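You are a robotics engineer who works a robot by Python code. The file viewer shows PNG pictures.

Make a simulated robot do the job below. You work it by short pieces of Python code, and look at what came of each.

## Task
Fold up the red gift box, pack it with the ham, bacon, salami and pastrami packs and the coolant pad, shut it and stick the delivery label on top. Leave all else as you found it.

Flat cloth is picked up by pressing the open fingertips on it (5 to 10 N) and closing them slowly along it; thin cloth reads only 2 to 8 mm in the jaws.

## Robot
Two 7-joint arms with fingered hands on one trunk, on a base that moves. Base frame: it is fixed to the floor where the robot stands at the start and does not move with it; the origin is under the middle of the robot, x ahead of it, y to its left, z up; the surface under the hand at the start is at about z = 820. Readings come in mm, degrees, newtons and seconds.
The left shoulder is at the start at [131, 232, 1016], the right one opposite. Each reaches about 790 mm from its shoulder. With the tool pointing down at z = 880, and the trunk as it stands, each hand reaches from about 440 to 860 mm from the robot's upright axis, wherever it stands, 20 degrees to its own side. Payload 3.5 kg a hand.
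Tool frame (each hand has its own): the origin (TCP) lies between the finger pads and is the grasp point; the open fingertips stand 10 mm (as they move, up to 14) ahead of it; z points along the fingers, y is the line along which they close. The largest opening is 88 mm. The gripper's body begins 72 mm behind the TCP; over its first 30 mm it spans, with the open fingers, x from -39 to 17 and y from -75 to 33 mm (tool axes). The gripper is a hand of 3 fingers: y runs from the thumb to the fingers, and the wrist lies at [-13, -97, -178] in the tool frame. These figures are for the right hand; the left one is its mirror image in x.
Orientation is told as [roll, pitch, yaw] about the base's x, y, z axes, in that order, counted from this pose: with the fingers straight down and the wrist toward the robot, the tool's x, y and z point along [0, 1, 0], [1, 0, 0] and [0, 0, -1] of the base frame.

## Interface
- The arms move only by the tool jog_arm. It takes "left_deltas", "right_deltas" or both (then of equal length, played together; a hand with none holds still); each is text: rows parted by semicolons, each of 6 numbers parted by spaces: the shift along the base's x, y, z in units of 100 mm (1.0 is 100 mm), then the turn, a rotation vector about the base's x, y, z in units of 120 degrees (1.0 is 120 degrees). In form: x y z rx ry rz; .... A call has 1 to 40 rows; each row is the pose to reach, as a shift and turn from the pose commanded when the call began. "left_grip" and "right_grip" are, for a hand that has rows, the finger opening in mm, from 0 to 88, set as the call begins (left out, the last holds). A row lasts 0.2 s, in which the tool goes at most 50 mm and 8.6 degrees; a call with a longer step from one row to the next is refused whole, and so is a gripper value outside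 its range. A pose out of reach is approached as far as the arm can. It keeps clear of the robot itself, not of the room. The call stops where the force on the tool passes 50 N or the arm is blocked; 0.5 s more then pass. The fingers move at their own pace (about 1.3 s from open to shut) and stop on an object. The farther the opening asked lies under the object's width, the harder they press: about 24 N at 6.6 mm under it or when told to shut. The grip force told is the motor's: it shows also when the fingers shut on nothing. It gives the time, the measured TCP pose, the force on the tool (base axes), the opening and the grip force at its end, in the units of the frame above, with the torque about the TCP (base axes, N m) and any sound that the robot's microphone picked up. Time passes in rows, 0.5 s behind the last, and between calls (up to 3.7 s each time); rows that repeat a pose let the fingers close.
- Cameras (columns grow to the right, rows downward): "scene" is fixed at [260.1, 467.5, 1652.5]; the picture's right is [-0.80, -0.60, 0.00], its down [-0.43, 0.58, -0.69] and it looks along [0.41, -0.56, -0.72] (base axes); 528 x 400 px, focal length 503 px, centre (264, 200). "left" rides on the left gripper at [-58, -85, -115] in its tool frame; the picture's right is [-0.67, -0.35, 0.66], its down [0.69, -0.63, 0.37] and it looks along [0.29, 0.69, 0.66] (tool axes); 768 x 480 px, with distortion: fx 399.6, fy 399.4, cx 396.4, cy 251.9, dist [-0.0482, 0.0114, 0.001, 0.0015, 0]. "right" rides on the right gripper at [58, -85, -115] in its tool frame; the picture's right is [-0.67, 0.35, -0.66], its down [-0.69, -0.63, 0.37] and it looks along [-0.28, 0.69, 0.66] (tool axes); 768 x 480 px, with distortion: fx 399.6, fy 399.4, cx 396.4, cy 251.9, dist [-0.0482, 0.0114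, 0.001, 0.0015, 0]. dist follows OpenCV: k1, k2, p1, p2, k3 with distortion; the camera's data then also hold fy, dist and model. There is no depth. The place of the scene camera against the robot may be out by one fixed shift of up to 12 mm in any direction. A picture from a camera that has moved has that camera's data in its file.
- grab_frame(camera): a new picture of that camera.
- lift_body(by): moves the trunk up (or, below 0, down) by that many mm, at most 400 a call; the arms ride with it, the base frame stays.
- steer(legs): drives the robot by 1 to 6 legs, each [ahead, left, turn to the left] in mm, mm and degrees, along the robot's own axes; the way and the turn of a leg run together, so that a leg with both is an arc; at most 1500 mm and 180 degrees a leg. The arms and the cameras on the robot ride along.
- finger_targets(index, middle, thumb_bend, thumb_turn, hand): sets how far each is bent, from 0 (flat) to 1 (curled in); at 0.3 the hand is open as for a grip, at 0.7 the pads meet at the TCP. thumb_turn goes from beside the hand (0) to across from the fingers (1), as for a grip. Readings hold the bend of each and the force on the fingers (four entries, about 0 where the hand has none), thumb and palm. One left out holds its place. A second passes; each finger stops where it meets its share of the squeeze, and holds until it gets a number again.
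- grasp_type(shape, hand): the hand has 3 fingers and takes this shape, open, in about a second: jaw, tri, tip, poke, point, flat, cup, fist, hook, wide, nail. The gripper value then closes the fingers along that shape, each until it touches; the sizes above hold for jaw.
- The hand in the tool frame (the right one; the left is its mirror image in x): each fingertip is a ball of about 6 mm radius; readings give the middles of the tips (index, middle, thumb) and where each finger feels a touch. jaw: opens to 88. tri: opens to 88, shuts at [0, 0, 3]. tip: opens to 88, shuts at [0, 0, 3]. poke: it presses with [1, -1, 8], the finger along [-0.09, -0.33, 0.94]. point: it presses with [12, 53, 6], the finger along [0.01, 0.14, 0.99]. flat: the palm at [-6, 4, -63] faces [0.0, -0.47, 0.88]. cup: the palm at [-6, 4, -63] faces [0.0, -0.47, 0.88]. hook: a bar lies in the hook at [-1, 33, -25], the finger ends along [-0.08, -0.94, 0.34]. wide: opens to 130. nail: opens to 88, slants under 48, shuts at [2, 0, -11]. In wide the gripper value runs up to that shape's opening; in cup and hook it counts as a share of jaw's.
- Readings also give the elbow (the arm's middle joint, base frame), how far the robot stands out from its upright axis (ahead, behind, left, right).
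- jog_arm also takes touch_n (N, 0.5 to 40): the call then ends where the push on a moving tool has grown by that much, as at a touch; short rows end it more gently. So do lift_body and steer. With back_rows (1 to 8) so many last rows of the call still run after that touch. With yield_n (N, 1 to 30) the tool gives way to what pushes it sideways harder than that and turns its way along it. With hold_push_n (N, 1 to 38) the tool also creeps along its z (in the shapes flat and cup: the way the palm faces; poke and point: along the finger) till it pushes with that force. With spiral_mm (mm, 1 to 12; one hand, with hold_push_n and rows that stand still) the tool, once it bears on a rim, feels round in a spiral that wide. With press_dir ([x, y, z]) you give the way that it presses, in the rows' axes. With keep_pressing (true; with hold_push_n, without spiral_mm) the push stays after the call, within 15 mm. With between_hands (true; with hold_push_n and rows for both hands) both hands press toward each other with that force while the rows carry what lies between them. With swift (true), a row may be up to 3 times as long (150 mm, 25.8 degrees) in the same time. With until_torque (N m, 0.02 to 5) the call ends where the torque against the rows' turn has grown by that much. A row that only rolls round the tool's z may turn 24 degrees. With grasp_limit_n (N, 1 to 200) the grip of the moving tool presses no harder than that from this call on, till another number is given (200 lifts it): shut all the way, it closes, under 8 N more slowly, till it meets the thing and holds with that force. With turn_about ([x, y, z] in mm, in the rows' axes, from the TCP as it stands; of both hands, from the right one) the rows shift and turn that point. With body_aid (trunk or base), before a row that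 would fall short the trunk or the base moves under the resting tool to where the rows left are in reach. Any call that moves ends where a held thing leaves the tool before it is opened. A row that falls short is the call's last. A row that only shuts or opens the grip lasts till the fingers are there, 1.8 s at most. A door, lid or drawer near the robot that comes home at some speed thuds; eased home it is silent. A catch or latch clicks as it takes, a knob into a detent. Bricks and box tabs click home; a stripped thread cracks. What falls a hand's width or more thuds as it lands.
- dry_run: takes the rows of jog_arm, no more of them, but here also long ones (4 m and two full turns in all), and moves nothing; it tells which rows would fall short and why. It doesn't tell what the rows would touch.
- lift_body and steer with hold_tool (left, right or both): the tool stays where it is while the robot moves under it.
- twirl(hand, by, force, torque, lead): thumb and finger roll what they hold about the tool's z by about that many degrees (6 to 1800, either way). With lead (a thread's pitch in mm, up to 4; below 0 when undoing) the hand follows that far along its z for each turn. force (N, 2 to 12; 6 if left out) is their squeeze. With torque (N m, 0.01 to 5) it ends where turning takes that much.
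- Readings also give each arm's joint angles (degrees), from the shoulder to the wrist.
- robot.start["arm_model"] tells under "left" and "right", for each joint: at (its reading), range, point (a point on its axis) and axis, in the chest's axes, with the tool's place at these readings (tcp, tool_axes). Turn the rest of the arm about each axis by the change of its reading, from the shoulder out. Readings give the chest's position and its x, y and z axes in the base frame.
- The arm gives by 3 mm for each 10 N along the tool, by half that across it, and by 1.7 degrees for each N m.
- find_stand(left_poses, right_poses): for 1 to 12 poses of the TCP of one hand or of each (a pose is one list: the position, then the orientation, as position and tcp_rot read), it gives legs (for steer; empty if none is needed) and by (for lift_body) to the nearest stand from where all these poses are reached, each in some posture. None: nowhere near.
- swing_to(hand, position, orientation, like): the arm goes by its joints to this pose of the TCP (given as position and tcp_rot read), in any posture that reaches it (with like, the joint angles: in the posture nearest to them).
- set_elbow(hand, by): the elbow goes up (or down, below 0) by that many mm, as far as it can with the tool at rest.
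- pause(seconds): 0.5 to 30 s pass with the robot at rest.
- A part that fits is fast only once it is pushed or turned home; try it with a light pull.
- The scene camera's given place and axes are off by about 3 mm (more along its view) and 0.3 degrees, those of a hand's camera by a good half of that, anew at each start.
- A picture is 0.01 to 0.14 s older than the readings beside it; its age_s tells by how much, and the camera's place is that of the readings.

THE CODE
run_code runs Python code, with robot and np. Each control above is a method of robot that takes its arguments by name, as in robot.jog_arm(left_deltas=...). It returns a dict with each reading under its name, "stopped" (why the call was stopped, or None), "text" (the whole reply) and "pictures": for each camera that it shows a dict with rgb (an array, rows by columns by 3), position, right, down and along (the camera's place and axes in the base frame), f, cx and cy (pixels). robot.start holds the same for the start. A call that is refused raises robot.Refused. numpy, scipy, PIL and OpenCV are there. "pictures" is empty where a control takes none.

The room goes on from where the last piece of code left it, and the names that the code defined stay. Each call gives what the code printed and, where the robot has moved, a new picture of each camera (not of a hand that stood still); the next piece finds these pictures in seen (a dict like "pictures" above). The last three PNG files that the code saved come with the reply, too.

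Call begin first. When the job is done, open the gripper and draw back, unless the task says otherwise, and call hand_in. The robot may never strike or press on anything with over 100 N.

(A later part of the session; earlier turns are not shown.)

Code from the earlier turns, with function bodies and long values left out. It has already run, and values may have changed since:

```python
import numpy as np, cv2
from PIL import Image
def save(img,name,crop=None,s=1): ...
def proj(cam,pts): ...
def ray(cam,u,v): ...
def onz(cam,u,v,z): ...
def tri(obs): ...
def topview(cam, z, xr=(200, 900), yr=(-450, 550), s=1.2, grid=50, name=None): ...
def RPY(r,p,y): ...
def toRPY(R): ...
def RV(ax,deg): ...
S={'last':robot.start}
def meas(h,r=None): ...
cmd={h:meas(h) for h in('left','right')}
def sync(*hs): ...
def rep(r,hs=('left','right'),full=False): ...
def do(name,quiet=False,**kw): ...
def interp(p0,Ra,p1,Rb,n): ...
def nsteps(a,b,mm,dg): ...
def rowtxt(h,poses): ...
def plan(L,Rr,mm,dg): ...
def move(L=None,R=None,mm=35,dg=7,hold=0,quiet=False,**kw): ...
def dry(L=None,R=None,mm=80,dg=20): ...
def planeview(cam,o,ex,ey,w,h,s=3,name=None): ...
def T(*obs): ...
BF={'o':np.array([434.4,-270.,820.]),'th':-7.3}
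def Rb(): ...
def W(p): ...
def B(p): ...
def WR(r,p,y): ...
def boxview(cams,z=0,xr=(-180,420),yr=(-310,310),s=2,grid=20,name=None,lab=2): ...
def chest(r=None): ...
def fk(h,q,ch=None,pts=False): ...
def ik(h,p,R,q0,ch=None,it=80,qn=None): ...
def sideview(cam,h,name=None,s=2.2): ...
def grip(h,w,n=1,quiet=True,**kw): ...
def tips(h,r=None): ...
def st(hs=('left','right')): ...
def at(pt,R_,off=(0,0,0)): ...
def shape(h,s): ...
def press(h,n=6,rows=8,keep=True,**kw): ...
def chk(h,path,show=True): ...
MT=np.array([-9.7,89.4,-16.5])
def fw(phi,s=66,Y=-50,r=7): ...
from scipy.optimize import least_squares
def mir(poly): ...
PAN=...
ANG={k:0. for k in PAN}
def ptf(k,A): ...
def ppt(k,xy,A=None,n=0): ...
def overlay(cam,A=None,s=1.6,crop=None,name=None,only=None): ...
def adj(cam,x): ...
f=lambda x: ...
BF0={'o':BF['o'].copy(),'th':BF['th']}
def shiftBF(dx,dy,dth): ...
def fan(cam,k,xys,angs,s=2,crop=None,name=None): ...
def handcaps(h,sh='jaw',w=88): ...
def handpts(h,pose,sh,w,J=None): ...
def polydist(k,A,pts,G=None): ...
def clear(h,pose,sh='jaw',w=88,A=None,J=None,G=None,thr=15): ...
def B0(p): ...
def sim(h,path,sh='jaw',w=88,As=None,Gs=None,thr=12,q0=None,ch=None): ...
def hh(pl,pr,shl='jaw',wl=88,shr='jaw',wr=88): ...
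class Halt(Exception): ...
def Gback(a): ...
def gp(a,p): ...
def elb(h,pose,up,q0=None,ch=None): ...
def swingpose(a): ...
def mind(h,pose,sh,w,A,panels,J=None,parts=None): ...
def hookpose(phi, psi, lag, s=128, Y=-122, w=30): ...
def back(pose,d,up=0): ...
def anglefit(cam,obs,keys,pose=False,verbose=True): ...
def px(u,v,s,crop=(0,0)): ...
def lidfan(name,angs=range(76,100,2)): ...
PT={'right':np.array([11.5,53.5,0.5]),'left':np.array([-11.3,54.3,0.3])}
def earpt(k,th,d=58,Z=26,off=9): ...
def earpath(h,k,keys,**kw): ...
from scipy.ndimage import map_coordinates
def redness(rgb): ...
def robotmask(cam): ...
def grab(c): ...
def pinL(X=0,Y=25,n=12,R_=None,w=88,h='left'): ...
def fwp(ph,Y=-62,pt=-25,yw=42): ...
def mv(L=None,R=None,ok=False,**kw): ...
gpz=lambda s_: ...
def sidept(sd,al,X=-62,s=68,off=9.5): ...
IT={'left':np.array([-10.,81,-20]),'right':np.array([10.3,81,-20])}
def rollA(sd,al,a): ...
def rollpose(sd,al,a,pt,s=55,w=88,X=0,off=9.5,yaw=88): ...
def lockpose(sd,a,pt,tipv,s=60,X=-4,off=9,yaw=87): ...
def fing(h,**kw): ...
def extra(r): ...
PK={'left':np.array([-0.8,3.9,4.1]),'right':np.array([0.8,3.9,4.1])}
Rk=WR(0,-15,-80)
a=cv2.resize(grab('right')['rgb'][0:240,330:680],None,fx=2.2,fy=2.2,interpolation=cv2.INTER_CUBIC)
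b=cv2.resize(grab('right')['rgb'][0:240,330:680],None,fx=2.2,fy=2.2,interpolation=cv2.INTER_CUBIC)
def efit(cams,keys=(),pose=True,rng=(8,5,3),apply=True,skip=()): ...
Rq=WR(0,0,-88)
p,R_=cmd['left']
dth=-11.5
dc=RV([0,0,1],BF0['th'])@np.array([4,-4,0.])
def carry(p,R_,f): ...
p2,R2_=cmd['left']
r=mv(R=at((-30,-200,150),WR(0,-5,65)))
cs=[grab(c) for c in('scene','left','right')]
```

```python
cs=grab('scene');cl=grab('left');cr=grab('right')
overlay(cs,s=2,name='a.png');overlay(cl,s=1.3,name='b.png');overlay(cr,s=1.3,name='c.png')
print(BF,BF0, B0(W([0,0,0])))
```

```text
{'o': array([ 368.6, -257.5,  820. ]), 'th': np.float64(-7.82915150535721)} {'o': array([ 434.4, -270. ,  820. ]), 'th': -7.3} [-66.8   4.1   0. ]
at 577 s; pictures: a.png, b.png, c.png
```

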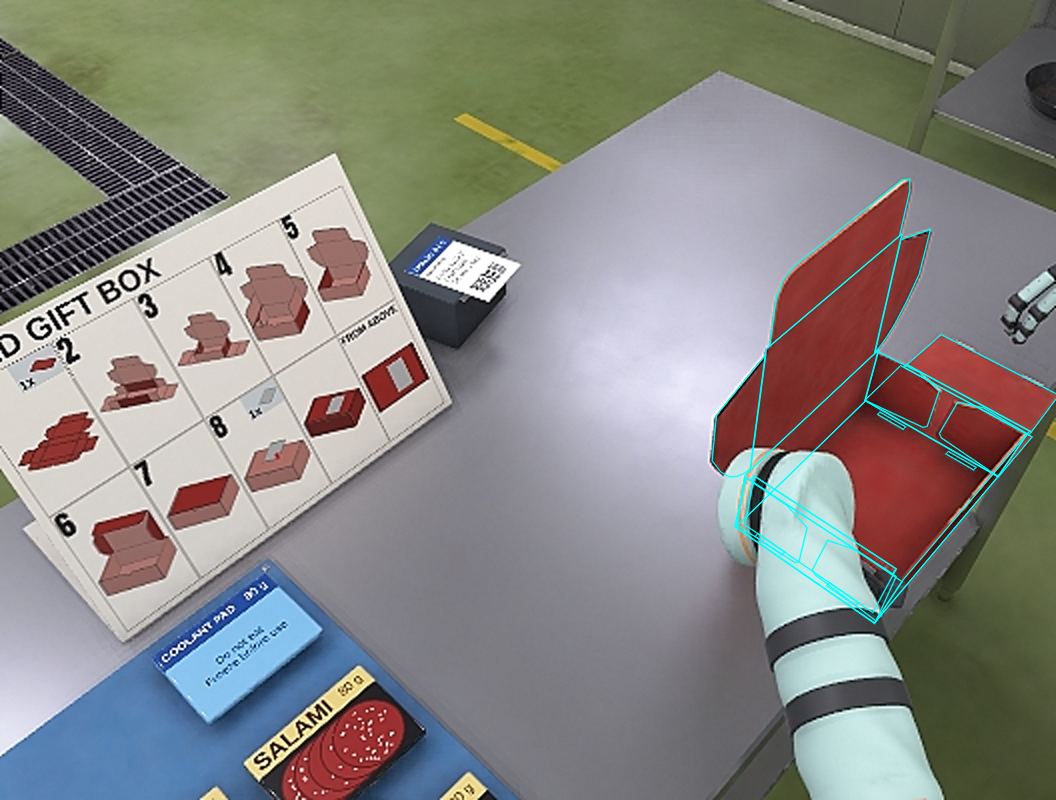

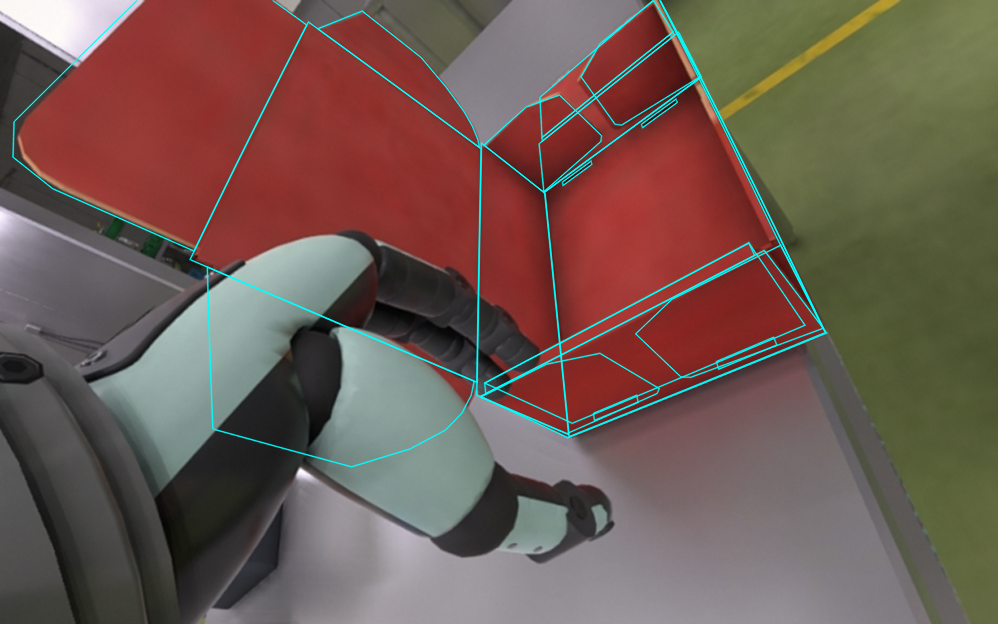

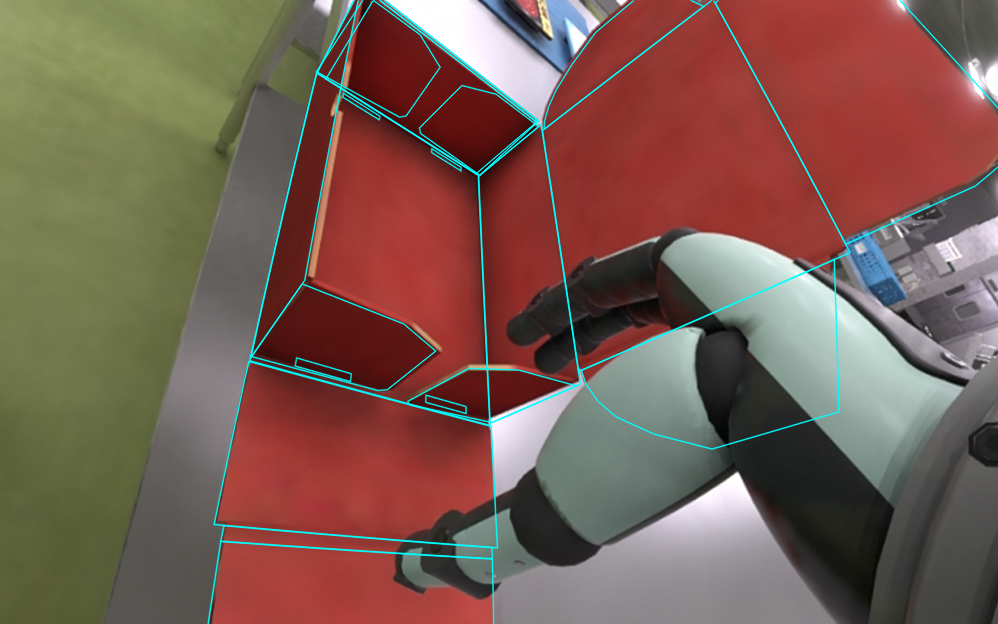

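```python
for Y in(-124,-182,-286): print(B0(W([-80.5,Y,0])))
print(IT,MT,PT,PK)
R88=WR(0,0,-88)
p=[at((-2,150,140),WR(0,0,-80)),at((0,121,120),R88),at((0,121,55),R88)]
sim('left',p,w=43)
dry(L=p)
Rf=WR(0,-31,14)
pr=[at((-30,-230,130),WR(0,-15,40),IT['right']),at((-105,-205,55),Rf,IT['right']),at((-105,-185,-35),Rf,IT['right'])]+[at(sidept('R',a,-62,58),Rf,IT['right']) for a in(-25,-10,10,30,45,60,75,88)]
sim('right',pr,sh='flat',As=[ANG]*5+[dict(ANG,SR=a) for a in(10,30,45,60,75,88)])
dry(R=pr)
```

```text
[-148.5 -119.2    0. ]
[-149.  -177.2    0. ]
[-150.  -281.2    0. ]
{'left': array([-10.,  81., -20.]), 'right': array([ 10.3,  81. , -20. ])} [ -9.7  89.4 -16.5] {'right': array([11.5, 53.5,  0.5]), 'left': array([-11.3,  54.3,   0.3])} {'left': array([-0.8,  3.9,  4.1]), 'right': array([0.8, 3.9, 4.1])}
[ -2. 150. 140.] [ 66  58 -44  93 127 -85 -15]  
[  0. 121. 120.] [ 67  52 -46  89 127 -88 -21]  
[  0. 121.  55.] [ 61  48 -47  86 121 -84 -27]  
every row is in reach
left fingertips at the last pose, as now bent (base frame): [[377.0, -164.0, 871.0], [391.0, -166.0, 872.0], [388.0, -108.0, 872.0]]
[ -79. -285.   90.] [ 20  94 -30 129  74 -25  23]  
[-160. -229.   -4.] [-20  39 -20 140  -5 -42  54]  
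[-160. -209.  -94.] [-20  28 -24 122 -23 -25  52]  
[-117. -197.  -90.] [-11  28 -26 118 -17 -31  52]  index-table:-6 middle-table:-6
[-117. -204.  -77.] [-11  30 -25 121 -14 -33  53]  index-table:-6 middle-table:-6 middle-SR:2 middle-TR:2 index-SR:3 middle-IR:4
[-117. -208.  -57.] [-11  33 -25 125 -10 -37  53]  index-SR:-5 index-table:-4 middle-IR:-3 middle-SR:-3 middle-TR:-3 middle-table:-3 index-TR:7
[-117. -204.  -37.] [-10  34 -25 129  -7 -42  53]  index-SR:-3 middle-SR:4 middle-TR:4 middle-IR:6 index-TR:7
[-117. -197.  -23.] [ -9  33 -25 131  -5 -46  53]  index-SR:-1 index-TR:7 middle-SR:10 middle-TR:10 middle-IR:11
[-117. -186.  -12.] [ -8  32 -26 133  -3 -50  52]  index-SR:0 index-TR:8
[-117. -173.   -4.] [ -6  30 -28 134  -3 -53  52]  index-SR:1 index-TR:9
[-117. -160.    0.] [ -5  28 -29 135  -3 -56  52]  index-SR:1 index-FR:4 index-F:11 index-TR:11 thumb-F:11
every row is in reach
right fingertips at the last pose, as now bent (base frame): [[269.0, -391.0, 838.0], [270.0, -406.0, 838.0], [199.0, -404.0, 796.0]]
at 577 s; pictures: scene
```

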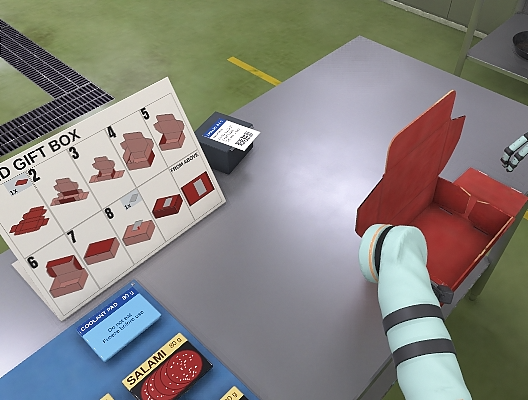

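```python
mv(L=p[:2],left_grip=43)
mv(L=p[2],mm=15,touch_n=4)
r=grip('left',0,n=3,grasp_limit_n=15);st(['left']);print(r['left_grip_force'])
mv(L=at((-10,121,55),WR(0,0,-88-4.5)),mm=2,dg=.8,hold=2)
grip('left',45,n=2,grasp_limit_n=200)
c=cmd['left'];mv(L=(c[0]+[0,0,70],c[1]),mm=20)
cs=grab('scene');cr=grab('right');cl=grab('left')
efit([cs,cr],[],rng=(25,16,8,5,3))
for Y in(124,-124,-182,-286): print(B0(W([-80.5,Y,0])))
overlay(cs,s=2,name='a.png');overlay(cr,s=1.3,name='c.png')
```

```text
L B [ -1.9 120.6 120.4] rpy [  0.   -0.2 -88.2] F [-0.5 -0.4  0.3] tips [[-6.3, 93.7, 116.6], [8.0, 93.9, 118.0], [-3.1, 149.2, 117.6]] ff [0.0, 0.0, 0.1, 0.0, 0.0, 0.0] w 43.0 q [67, 53, -46, 91, 128, -88, -20]
L B [ -1.8 120.3  56. ] rpy [ -0.   -0.1 -88.2] F [-0.6 -0.1  0.7] tips [[-6.3, 93.4, 52.1], [8.0, 93.6, 53.5], [-3.1, 148.9, 53.3]] ff [0.0, 0.0, 0.0, 0.0, 0.0, 0.0] w 43.0 q [60, 49, -46, 88, 121, -83, -26]
L B [ -1.8 120.5  56.1] rpy [  0.   -0.1 -88.1] F [-0.2  0.7  0. ] tips [[-9.0, 116.8, 51.9], [8.2, 115.9, 53.1], [-2.8, 133.9, 52.9]] ff [14.2, 3.1, 0.1, 0.1, 17.5, 0.0] w 0.3 q [60, 49, -46, 88, 121, -83, -26]
14.8
L B [-10.3 121.5  57.1] rpy [ -0.2   0.  -92.6] F [0.2 1.1 2.2] tips [[-15.8, 118.8, 52.8], [-1.8, 115.0, 54.5], [-9.9, 132.9, 54.2]] ff [13.9, 3.4, 0.0, 0.0, 18.0, 0.1] w 0.3 q [60, 50, -46, 88, 124, -86, -29]
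L B [ -9.9 123.1 125.2] rpy [ -0.2   0.  -92.7] F [-0.4 -1.   0.5] tips [[-15.9, 95.3, 122.6], [-2.3, 95.3, 120.8], [-8.4, 151.7, 123.4]] ff [0.0, 0.0, 0.0, 0.0, 0.0, 0.1] w 44.1 q [67, 53, -46, 91, 131, -91, -22]
fit {} pose [-21.2   7.5  -5.6] rms 0.54 270
[-154.9  143.6    0. ]
[-181.2 -103.     0. ]
[-187.3 -160.7    0. ]
[-198.3 -264.1    0. ]
at 590 s; pictures: scene, left, a.png, c.png
```

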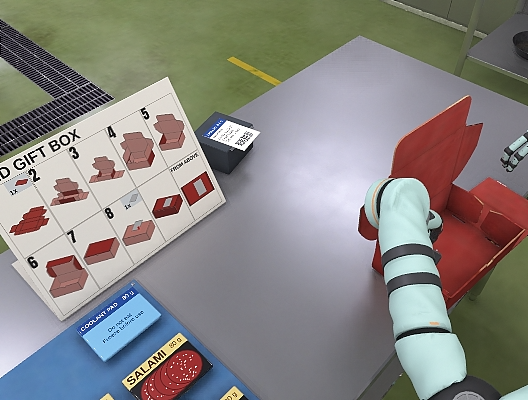

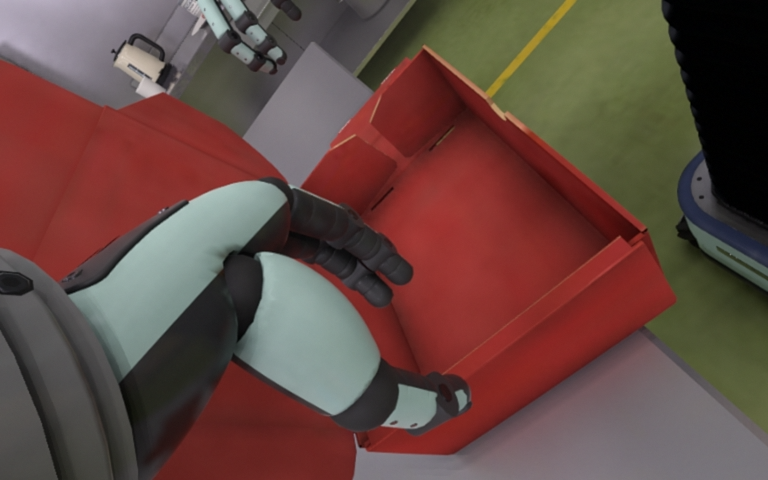

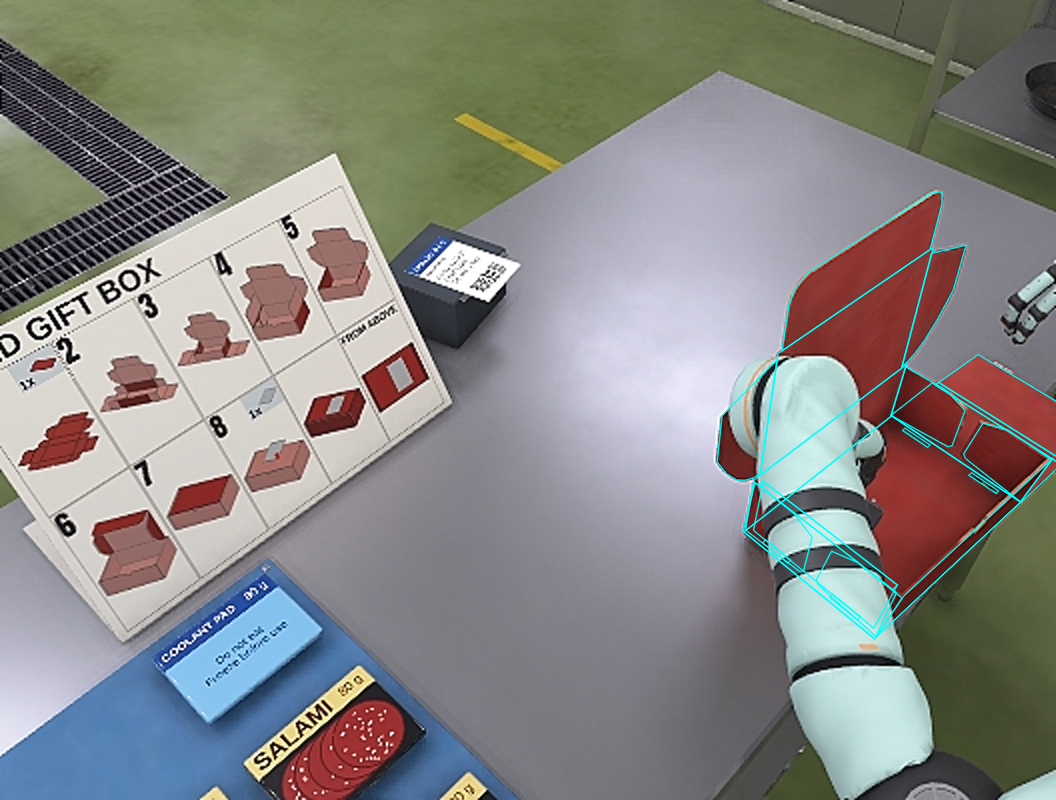

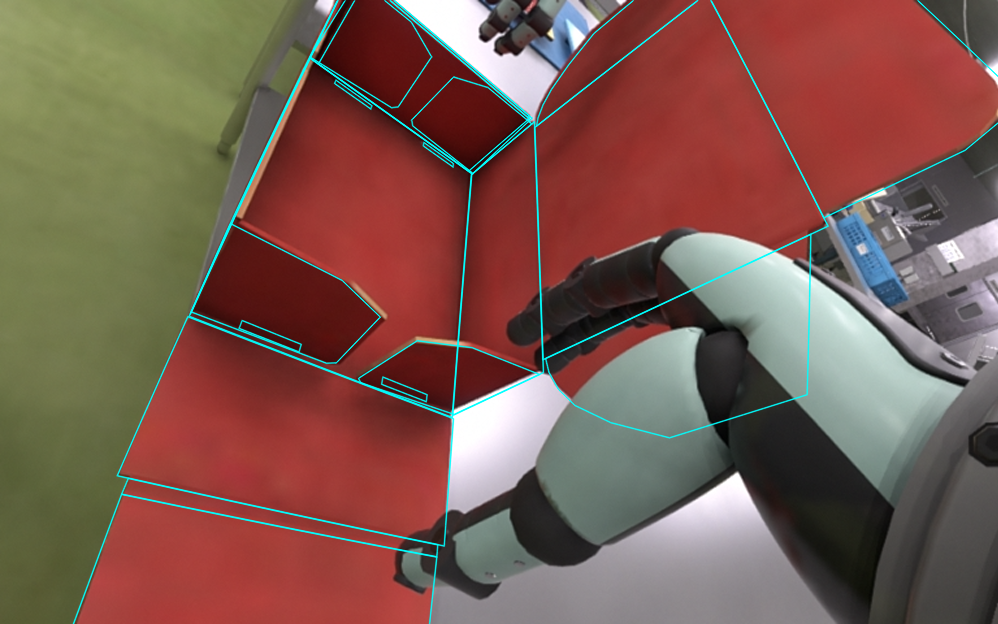

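```python
st()
RLp=WR(0,0,-82)
p=[at((5,60,135),RLp),at((5,0,130),RLp),at((5,0,26),RLp)]
sim('left',p,w=88);dry(L=p)
Rf=WR(0,-31,14)
pr=[at((-30,-230,130),WR(0,-15,40),IT['right']),at((-105,-205,55),Rf,IT['right']),at((-105,-185,-35),Rf,IT['right'])]+[at(sidept('R',a,-62,58),Rf,IT['right']) for a in(-25,-10,10,30,45,60,75,88)]
sim('right',pr,sh='flat',As=[ANG]*5+[dict(ANG,SR=a) for a in(10,30,45,60,75,88)])
dry(R=pr)
print(robot.start['arm_model']['right'])
```

```text
L B [  0.1 116.1 125.2] rpy [ -0.2   0.  -87.1] F [-0.3 -1.   0.5] tips [[-3.2, 87.9, 122.6], [10.4, 89.2, 120.8], [-1.1, 144.8, 123.4]] ff [0.0, 0.0, 0.0, 0.0, 0.0, 0.1] w 44.1 q [67, 53, -46, 91, 131, -91, -22]
R B [  -9.9 -207.   147. ] rpy [ 0.1 -5.3 66.7] F [-1.3 -0.9  0.1] tips [[1.4, -167.3, 147.6], [15.4, -173.4, 147.8], [-25.6, -244.0, 140.6]] ff [0.1, 0.1, 0.1, 0.1, 0.0, 0.0] w 69.9 q [55, 77, -41, 120, 109, -62, 10]
[  5.  60. 135.] [ 71  48 -49  92 123 -85 -12]  
[  5.   0. 130.] [ 75  41 -52  91 117 -82  -7]  
[ 5.  0. 26.] [ 64  35 -54  86 107 -75 -17]  
every row is in reach
left fingertips at the last pose, as now bent (base frame): [[345.0, -276.0, 843.0], [359.0, -276.0, 842.0], [356.0, -219.0, 844.0]]
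[ -79. -285.   90.] [  7  97 -21 142  42 -31  60]  
[-160. -229.   -4.] [-21  42 -35 144 -26 -56  76]  
[-160. -209.  -94.] [-20  33 -39 125 -46 -43  85]  
[-117. -197.  -90.] [-12  32 -38 122 -36 -46  80]  
[-117. -204.  -77.] [-12  33 -37 126 -33 -47  78]  middle-SR:2 middle-TR:2 index-SR:3 middle-IR:4
[-117. -208.  -57.] [-12  35 -37 130 -29 -51  76]  index-SR:-5 middle-IR:-3 middle-SR:-3 middle-TR:-3 index-TR:7
[-117. -204.  -37.] [-11  35 -37 134 -24 -55  74]  index-SR:-3 middle-SR:4 middle-TR:4 middle-IR:6 index-TR:7
[-117. -197.  -23.] [-10  34 -37 136 -21 -58  72]  index-SR:-1 index-TR:7 middle-SR:10 middle-TR:10 middle-IR:11
[-117. -186.  -12.] [ -9  33 -38 137 -19 -62  70]  index-SR:0 index-TR:8
[-117. -173.   -4.] [ -8  30 -39 138 -18 -65  68]  index-SR:1 index-TR:9
[-117. -160.    0.] [ -7  28 -41 138 -18 -67  67]  index-SR:1 index-FR:4 index-F:11 index-TR:11 thumb-F:11
right hand would fall short: row 3, 4, 5, 6 (row 3: joint 4 at its end (1 is at the shoulder); short by 53.0 mm and 12.0 degrees; another posture of the arm reaches the last pose; with body_aid the robot looks for a place from which the rows are in reach)
right fingertips at the last pose, as now bent (base frame): [[236.0, -370.0, 838.0], [236.0, -385.0, 838.0], [166.0, -376.0, 796.0]]
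{'at': [113.69, 93.43, -49.14, 110.73, -125.33, 116.95, -172.39], 'range': [[-66.0, 170.0], [-23.0, 147.0], [-147.0, 147.0], [2.0, 144.0], [-164.0, 164.0], [-164.0, 164.0], [-172.0, 172.0]], 'point': [[35.5, -172.6, 0.2], [53.6, -231.8, 27.0], [73.1, -313.0, 61.3], [130.4, -490.0, 164.5], [168.2, -443.4, 239.3], [227.2, -302.2, 359.2], [273.0, -302.2, 328.6]], 'axis': [[-0.0014, -0.9552, 0.2959], [0.4055, -0.271, -0.873], [0.2162, -0.8996, 0.3796], [-0.8877, -0.0192, 0.46], [0.3037, 0.7265, 0.6164], [0.352, 0.8582, -0.3735], [0.8317, 0.0, -0.5553]], 'slides': [False, False, False, False, False, False, False], 'tcp': [377.3, -289.5, 223.3], 'tool_axes': [[-0.0003, 1.0, -0.0005], [0.944, 0.0005, 0.33], [0.3301, -0.0003, -0.944]]}
at 590 s; pictures: scene
```

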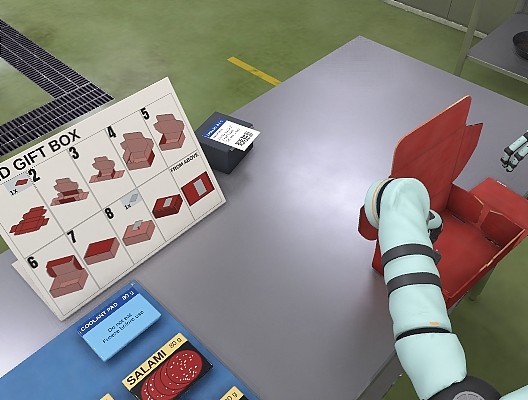

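```python
r=S['last'];print([ (k,r[k]) for k in r if k.startswith(('robot','chest','stands','trunk'))])
def rpose():
    r=S['last'];k=[k for k in r if k.startswith('robot')][0];return np.array(r[k],float)
print(rpose())
```

```text
[('trunk travel left (down, up)', [-216.0, 239.0]), ('robot x, y, heading', [-149.0, -211.3, -6.5]), ('stands out', [588.0, 253.0, 489.0, 569.0]), ('chest position', [-128.3, -217.6, 1138.7]), ('chest axes', [[0.9823, -0.1062, -0.1541], [0.1075, 0.9942, 0.0003], [0.1532, -0.0169, 0.9881]])]
[-149.  -211.3   -6.5]
at 590 s; pictures: none, as the robot has not moved
```

```python
def goto(xy,hd,**kw):
    x,y,h0=rpose();d=np.array(xy[:2],float)-[x,y];dth=(hd-h0+180)%360-180
    a=np.radians(h0+dth/2);k=1 if abs(dth)<1e-3 else np.radians(dth/2)/np.sin(np.radians(dth/2))
    leg=[k*(d[0]*np.cos(a)+d[1]*np.sin(a)),k*(-d[0]*np.sin(a)+d[1]*np.cos(a)),dth]
    print('leg',np.round(leg,1));r=do('steer',quiet=True,legs=[[float(v) for v in leg]],**kw);print(r['stopped'],rpose());sync('left','right');st();return r
print(B([*rpose()[:2],820]),BF)
goto(W([-550,-10,0]),BF['th']+1)
print(B([*rpose()[:2],820]))
RLp=WR(0,0,-84)
p=[at((5,60,135),RLp),at((5,0,130),RLp),at((5,0,26),RLp)]
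sim('left',p,w=88);dry(L=p)
sim('right',pr,sh='flat',As=[ANG]*5+[dict(ANG,SR=a) for a in(10,30,45,60,75,88)])
dry(R=pr)
```

```text
[-492.4  -80.3    0. ] {'o': array([ 348.6, -247.2,  820. ]), 'th': np.float64(-13.380730451425801)}
leg [-52.7  74.1  -5.9]
None [-186.6 -132.8  -12. ]
L B [-40.3 136.1 124.6] rpy [ -0.3   0.  -93. ] F [-0.2  0.6 -1.5] tips [[-46.5, 108.4, 122.0], [-32.9, 108.3, 120.2], [-38.6, 164.8, 122.8]] ff [0.0, 0.0, 0.0, 0.1, 0.0, 0.1] w 44.4 q [67, 53, -46, 91, 131, -91, -22]
R B [ -82.5 -186.3  147.6] rpy [ 0.1 -5.3 60.9] F [ 0.2 -0.4 -0.2] tips [[-67.4, -147.9, 148.2], [-54.0, -155.4, 148.4], [-101.9, -221.5, 141.2]] ff [0.0, 0.1, 0.1, 0.0, 0.1, 0.1] w 69.9 q [55, 77, -41, 120, 109, -62, 10]
[-547.2  -12.6    0. ]
[  5.  60. 135.] [ 76  41 -50  79 121 -85 -14]  
[  5.   0. 130.] [ 79  33 -52  75 117 -83 -11]  
[ 5.  0. 26.] [ 70  28 -54  69 108 -74 -22]  
every row is in reach
left fingertips at the last pose, as now bent (base frame): [[345.0, -278.0, 843.0], [359.0, -279.0, 842.0], [358.0, -221.0, 844.0]]
[ -79. -285.   90.] [ 26  90 -32 121  87 -28   9]  
[-160. -229.   -4.] [-14  40 -17 136   3 -42  50]  
[-160. -209.  -94.] [-15  29 -22 119 -14 -25  47]  
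[-117. -197.  -90.] [ -6  29 -23 114  -9 -30  48]  
[-117. -204.  -77.] [ -6  31 -23 117  -7 -32  48]  middle-SR:2 middle-TR:2 index-SR:3 middle-IR:4
[-117. -208.  -57.] [ -6  33 -22 121  -3 -36  49]  index-SR:-5 middle-IR:-3 middle-SR:-3 middle-TR:-3 index-TR:7
[-117. -204.  -37.] [ -5  34 -22 125   0 -41  49]  index-SR:-3 middle-SR:4 middle-TR:4 middle-IR:6 index-TR:7
[-117. -197.  -23.] [ -4  34 -22 127   2 -45  49]  index-SR:-1 index-TR:7 middle-SR:10 middle-TR:10 middle-IR:11
[-117. -186.  -12.] [ -3  33 -23 129   3 -48  50]  index-SR:0 index-TR:8
[-117. -173.   -4.] [ -2  31 -24 130   3 -52  50]  index-SR:1 index-TR:9
[-117. -160.    0.] [ -1  29 -25 131   3 -55  49]  index-SR:1 index-FR:4 index-F:11 index-TR:11 thumb-F:11
every row is in reach
right fingertips at the last pose, as now bent (base frame): [[234.0, -370.0, 838.0], [234.0, -385.0, 839.0], [164.0, -376.0, 796.0]]
at 591 s; pictures: scene, right, left
```

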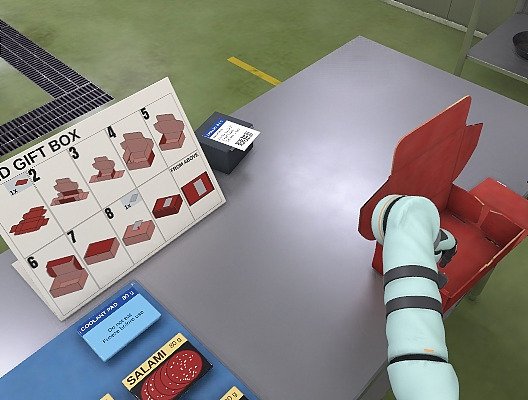

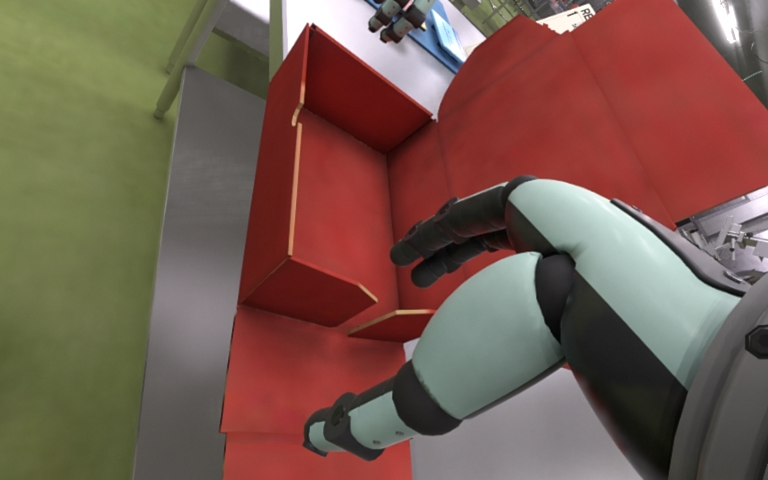

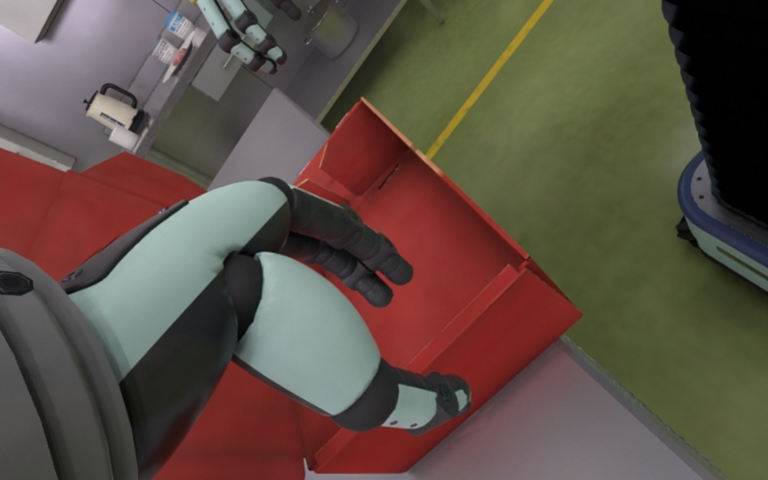

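```python
cs=grab('scene');cr=grab('right');cl=grab('left')
efit([cs,cr,cl],['F','K','FR','KR'],rng=(8,5,3))
RLp=WR(0,0,-84)
mv(L=[at((5,60,135),RLp),at((5,5,130),RLp)],left_grip=88)
pinL(5,5,14,RLp,h='left')
Rf=WR(0,-31,14)
pr=[at((-30,-230,130),WR(0,-15,40),IT['right']),at((-105,-205,55),Rf,IT['right']),at((-105,-185,-35),Rf,IT['right'])]+[at(sidept('R',a,-62,58),Rf,IT['right']) for a in(-25,-10,10,30,45,60,75,88)]
mv(R=pr[0])
shape('right','flat')
mv(R=pr[1:3])
mv(R=pr[3],mm=10,touch_n=4)
```

```text
fit {'F': 86.8, 'K': 86.7, 'FR': 80.9, 'KR': 85.8} pose [-1.  -2.9  0.4] rms 0.54 448
L B [  5.7   2.7 130.4] rpy [ -0.1  -0.2 -84. ] F [0.2 0.8 0.4] tips [[6.8, -47.7, 128.7], [20.0, -46.2, 126.8], [0.5, 52.4, 128.0]] ff [0.0, 0.0, 0.1, 0.1, 0.0, 0.0] w 88.0 q [79, 34, -52, 77, 116, -82, -9]
L B [ 5.8  0.8 25.3] rpy [ -0.1  -0.2 -84. ] F [ 0.  -0.2 -0.1] tips [[6.9, -49.6, 23.6], [20.1, -48.1, 21.7], [0.6, 50.5, 22.9]] ff [0.0, 0.1, 0.0, 0.1, 0.1, 0.0] w 88.0 q [69, 29, -53, 72, 107, -74, -20]
["stopped in row 6 (left hand): the force on the tool changed by as much as was asked; the commanded pose now lies on the row's line, as far along as the tool got"]
L B [ 5.7  4.5 13.5] rpy [  0.   -0.2 -83.8] F [0.2 0.3 0. ] tips [[6.9, -45.9, 11.8], [20.5, -44.1, 9.9], [0.3, 54.2, 11.1]] ff [0.0, 0.6, 0.1, 0.0, 0.0, 0.0] w 88.0 q [68, 28, -53, 71, 106, -73, -22]
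L B [ 4.6  4.2 12.8] rpy [  0.4  -1.6 -83.7] F [ 0.7  3.5 14.9] tips [[6.0, -46.2, 12.3], [19.4, -45.0, 9.8], [-0.8, 53.8, 9.2]] ff [0.0, 15.0, 0.0, 0.0, 0.7, 0.1] w 88.0 q [67, 28, -53, 70, 106, -72, -23]
R B [ -79.1 -285.8   89.2] rpy [ -0.1 -14.9  40.1] F [-0.5  0.6 -0.1] tips [[-51.8, -255.8, 96.6], [-42.0, -267.5, 96.8], [-108.5, -310.8, 76.2]] ff [0.0, 0.0, 0.0, 0.0, 0.0, 0.1] w 70.0 q [25, 91, -32, 121, 89, -27, 7]
R B [-162.6 -209.   -93.6] rpy [ -0.2 -30.9  14.2] F [-0.1  0.2 -0.8] tips [[-106.8, -185.6, -34.0], [-94.5, -200.4, -34.9], [-150.5, -170.8, -36.1]] ff [0.0, 0.0, 0.1, 0.0, 0.1, 0.1] w 0.0 q [-16, 29, -20, 119, -11, -24, 43]
R B [-115.4 -199.8  -90.6] rpy [ -0.2 -30.9  14.2] F [-0.3 -0.9 -0.1] tips [[-59.7, -176.3, -31.0], [-47.4, -191.2, -31.9], [-103.4, -161.5, -33.1]] ff [0.1, 0.1, 0.0, 0.1, 0.0, 0.0] w 0.0 q [-7, 28, -21, 115, -6, -29, 43]
at 606 s; pictures: scene, right, left
```

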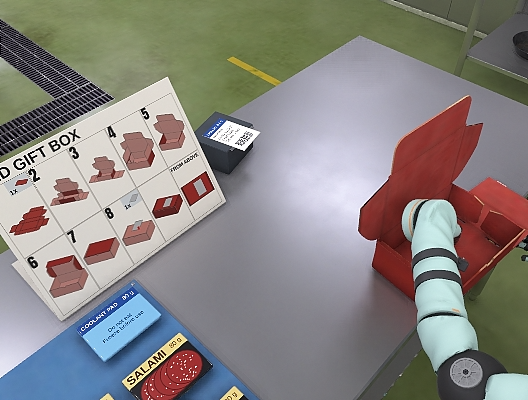

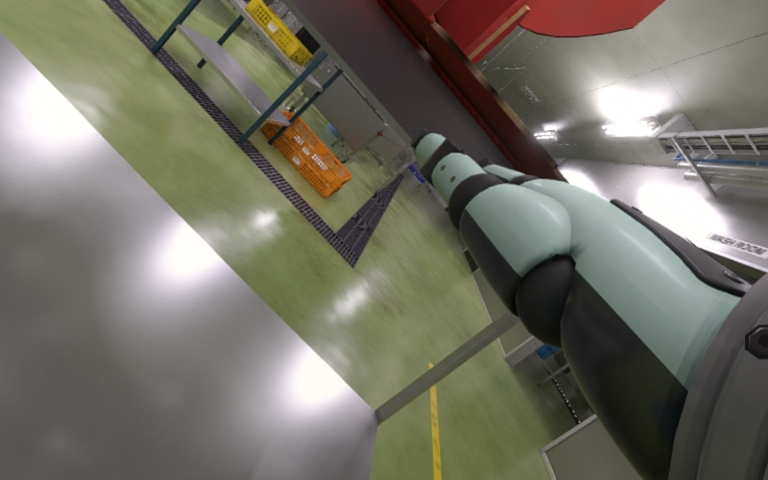

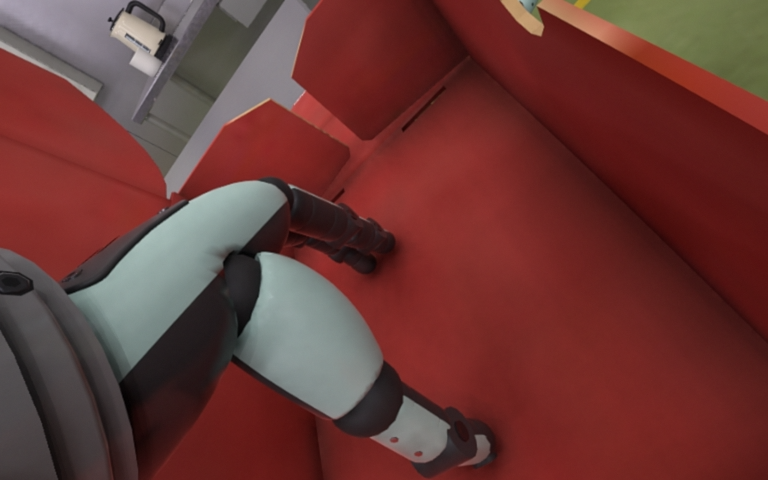

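```python
cs=grab('scene');cl=grab('left')
efit([cs,cl],['F','K','FR','KR'],rng=(12,8,5,3),apply=False)
overlay(cl,s=2.5,crop=(120,0,560,280),name='a.png')
save(cl['rgb'],'b.png',crop=(120,0,560,280),s=2.5)
```

```text
fit {'F': 83.4, 'K': 87.0, 'FR': 80.5, 'KR': 76.8} pose [ 1.2  3.8 -0.5] rms 0.57 244
at 607 s; pictures: a.png, b.png
```

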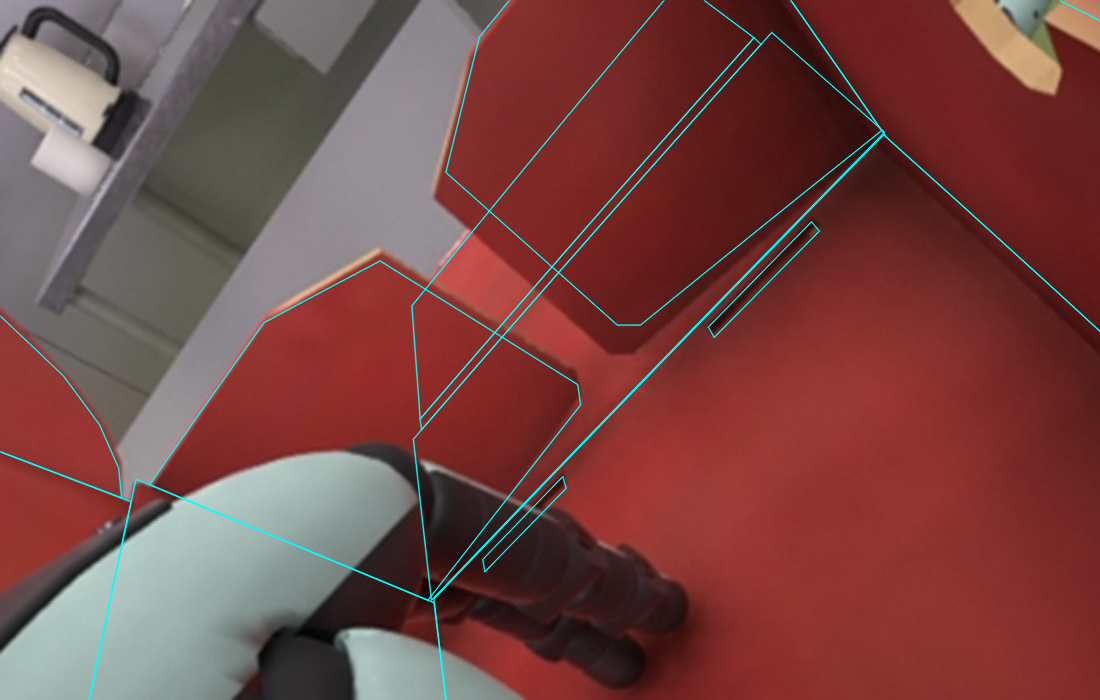

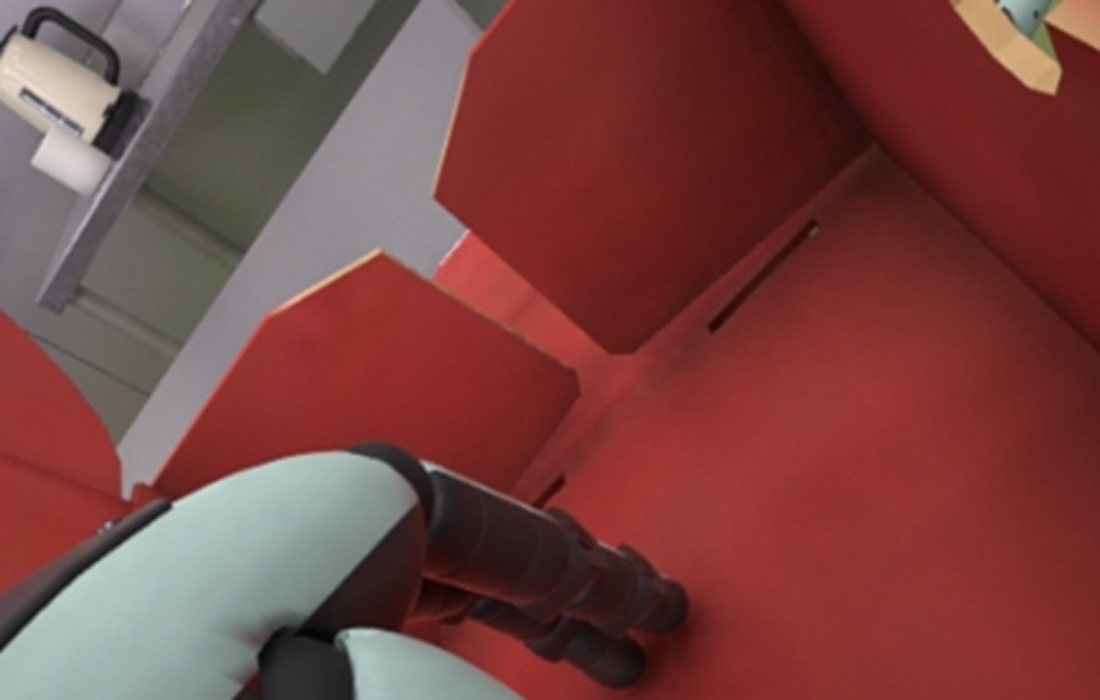

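```python
ANG['FR']=86
mv(R=pr[4:8],mm=6,touch_n=10)
cs=grab('scene');cl=grab('left');save(cl['rgb'],'a.png')
mv(R=pr[8:],mm=6,touch_n=10)
st()
```

```text
R B [-114.7 -195.   -22.2] rpy [  0.3 -31.1  14. ] F [ 0.3 -0.4 -1. ] tips [[-59.1, -172.0, 37.7], [-46.6, -187.4, 38.5], [-102.8, -157.2, 35.6]] ff [1.7, 0.0, 0.0, 0.1, 0.1, 0.0] w 80.6 q [-5, 32, -20, 127, 4, -43, 45]
R B [-117.9 -159.5   -0.8] rpy [  0.1 -31.2  13.5] F [ 0.  -1.4 -1. ] tips [[-63.4, -135.7, 59.1], [-49.9, -152.5, 60.1], [-105.7, -121.7, 56.9]] ff [1.9, 0.0, 0.0, 0.0, 0.1, 0.0] w 0.0 q [-3, 27, -24, 132, 4, -53, 46]
L B [ 5.   4.5 10.8] rpy [  0.4  -1.5 -83.7] F [-0.3  3.2 13.1] tips [[6.3, -45.9, 10.2], [19.1, -44.2, 8.3], [-0.4, 53.6, 9.4]] ff [0.1, 12.6, 0.0, 0.1, 0.2, 0.1] w 79.8 q [67, 28, -53, 70, 106, -72, -23]
R B [-117.9 -159.5   -0.8] rpy [  0.1 -31.2  13.5] F [ 0.  -1.4 -1. ] tips [[-63.4, -135.7, 59.1], [-49.9, -152.5, 60.1], [-105.7, -121.7, 56.9]] ff [1.9, 0.0, 0.0, 0.0, 0.1, 0.0] w 0.0 q [-3, 27, -24, 132, 4, -53, 46]
at 614 s; pictures: scene, right, a.png
```

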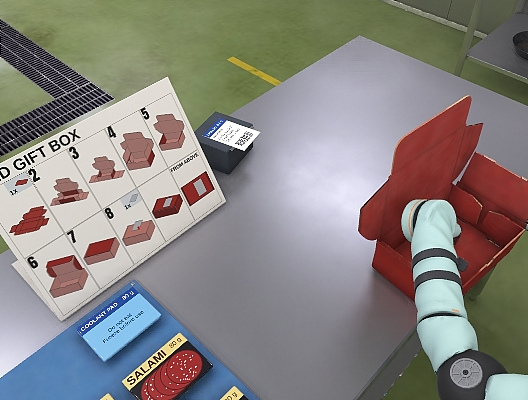

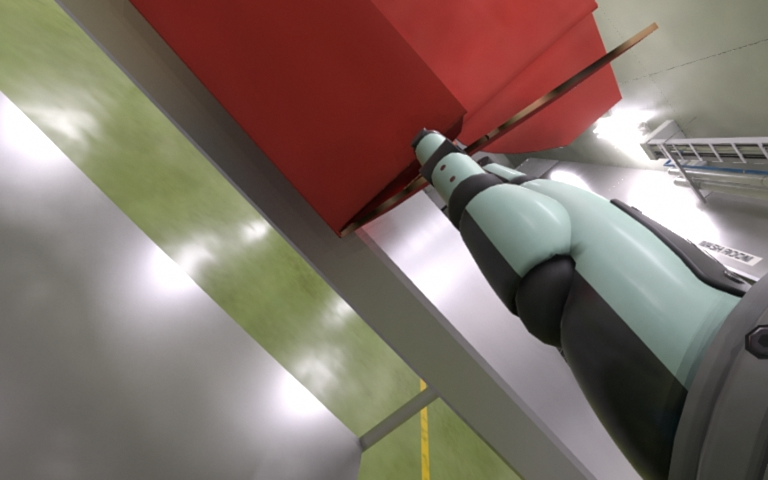

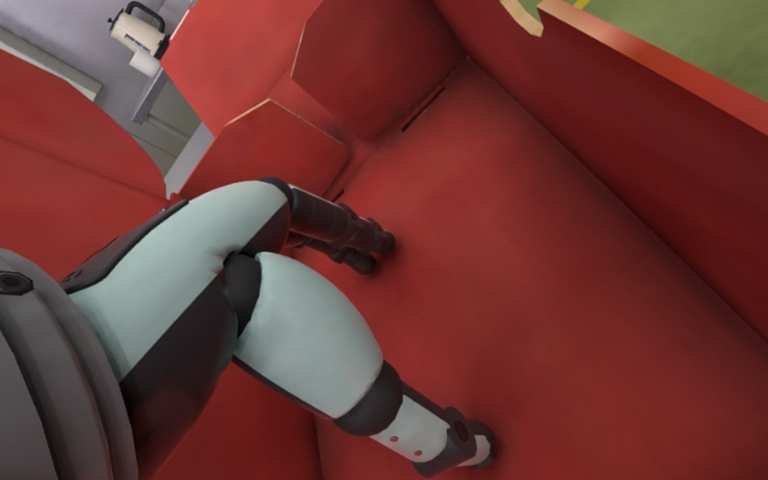

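```python
c=cmd['right'];mv(R=(c[0]+Rb()@np.array([0,7,0]),c[1]),mm=2,hold=12,touch_n=8)
cl=grab('left');save(cl['rgb'],'a.png')
mv(R=[at(sidept('R',a,-62,58),Rf,IT['right']) for a in(80,65,55,48)],mm=6)
cs=grab('scene');cl=grab('left');cr=grab('right')
ANG['SR']=62
efit([cs,cr,cl],['SR'],rng=(20,12,8,5,3))
overlay(cs,s=3,crop=(330,70,528,330),name='b.png');overlay(cl,s=1.3,name='c.png')
```

```text
R B [-117.4 -152.    -1. ] rpy [  0.  -31.   13.5] F [ 0.1 -0.4  1.6] tips [[-63.1, -128.9, 57.9], [-49.3, -144.9, 59.7], [-105.0, -114.1, 56.6]] ff [1.4, 0.0, 0.1, 0.0, 0.0, 0.0] w 80.7 q [-2, 25, -24, 131, 3, -55, 46]
R B [-119.1 -194.7  -22.8] rpy [ -0.2 -31.   13.6] F [ 0.6 -0.2  0.1] tips [[-64.8, -172.5, 36.8], [-50.9, -187.4, 37.9], [-106.7, -156.6, 34.7]] ff [0.0, 0.0, 0.0, 0.0, 0.0, 0.0] w 80.7 q [-6, 32, -20, 128, 4, -44, 45]
fit {'SR': 61.5} pose [ 0.3  4.1 -0.5] rms 0.58 279
at 622 s; pictures: scene, right, a.png, b.png, c.png
```

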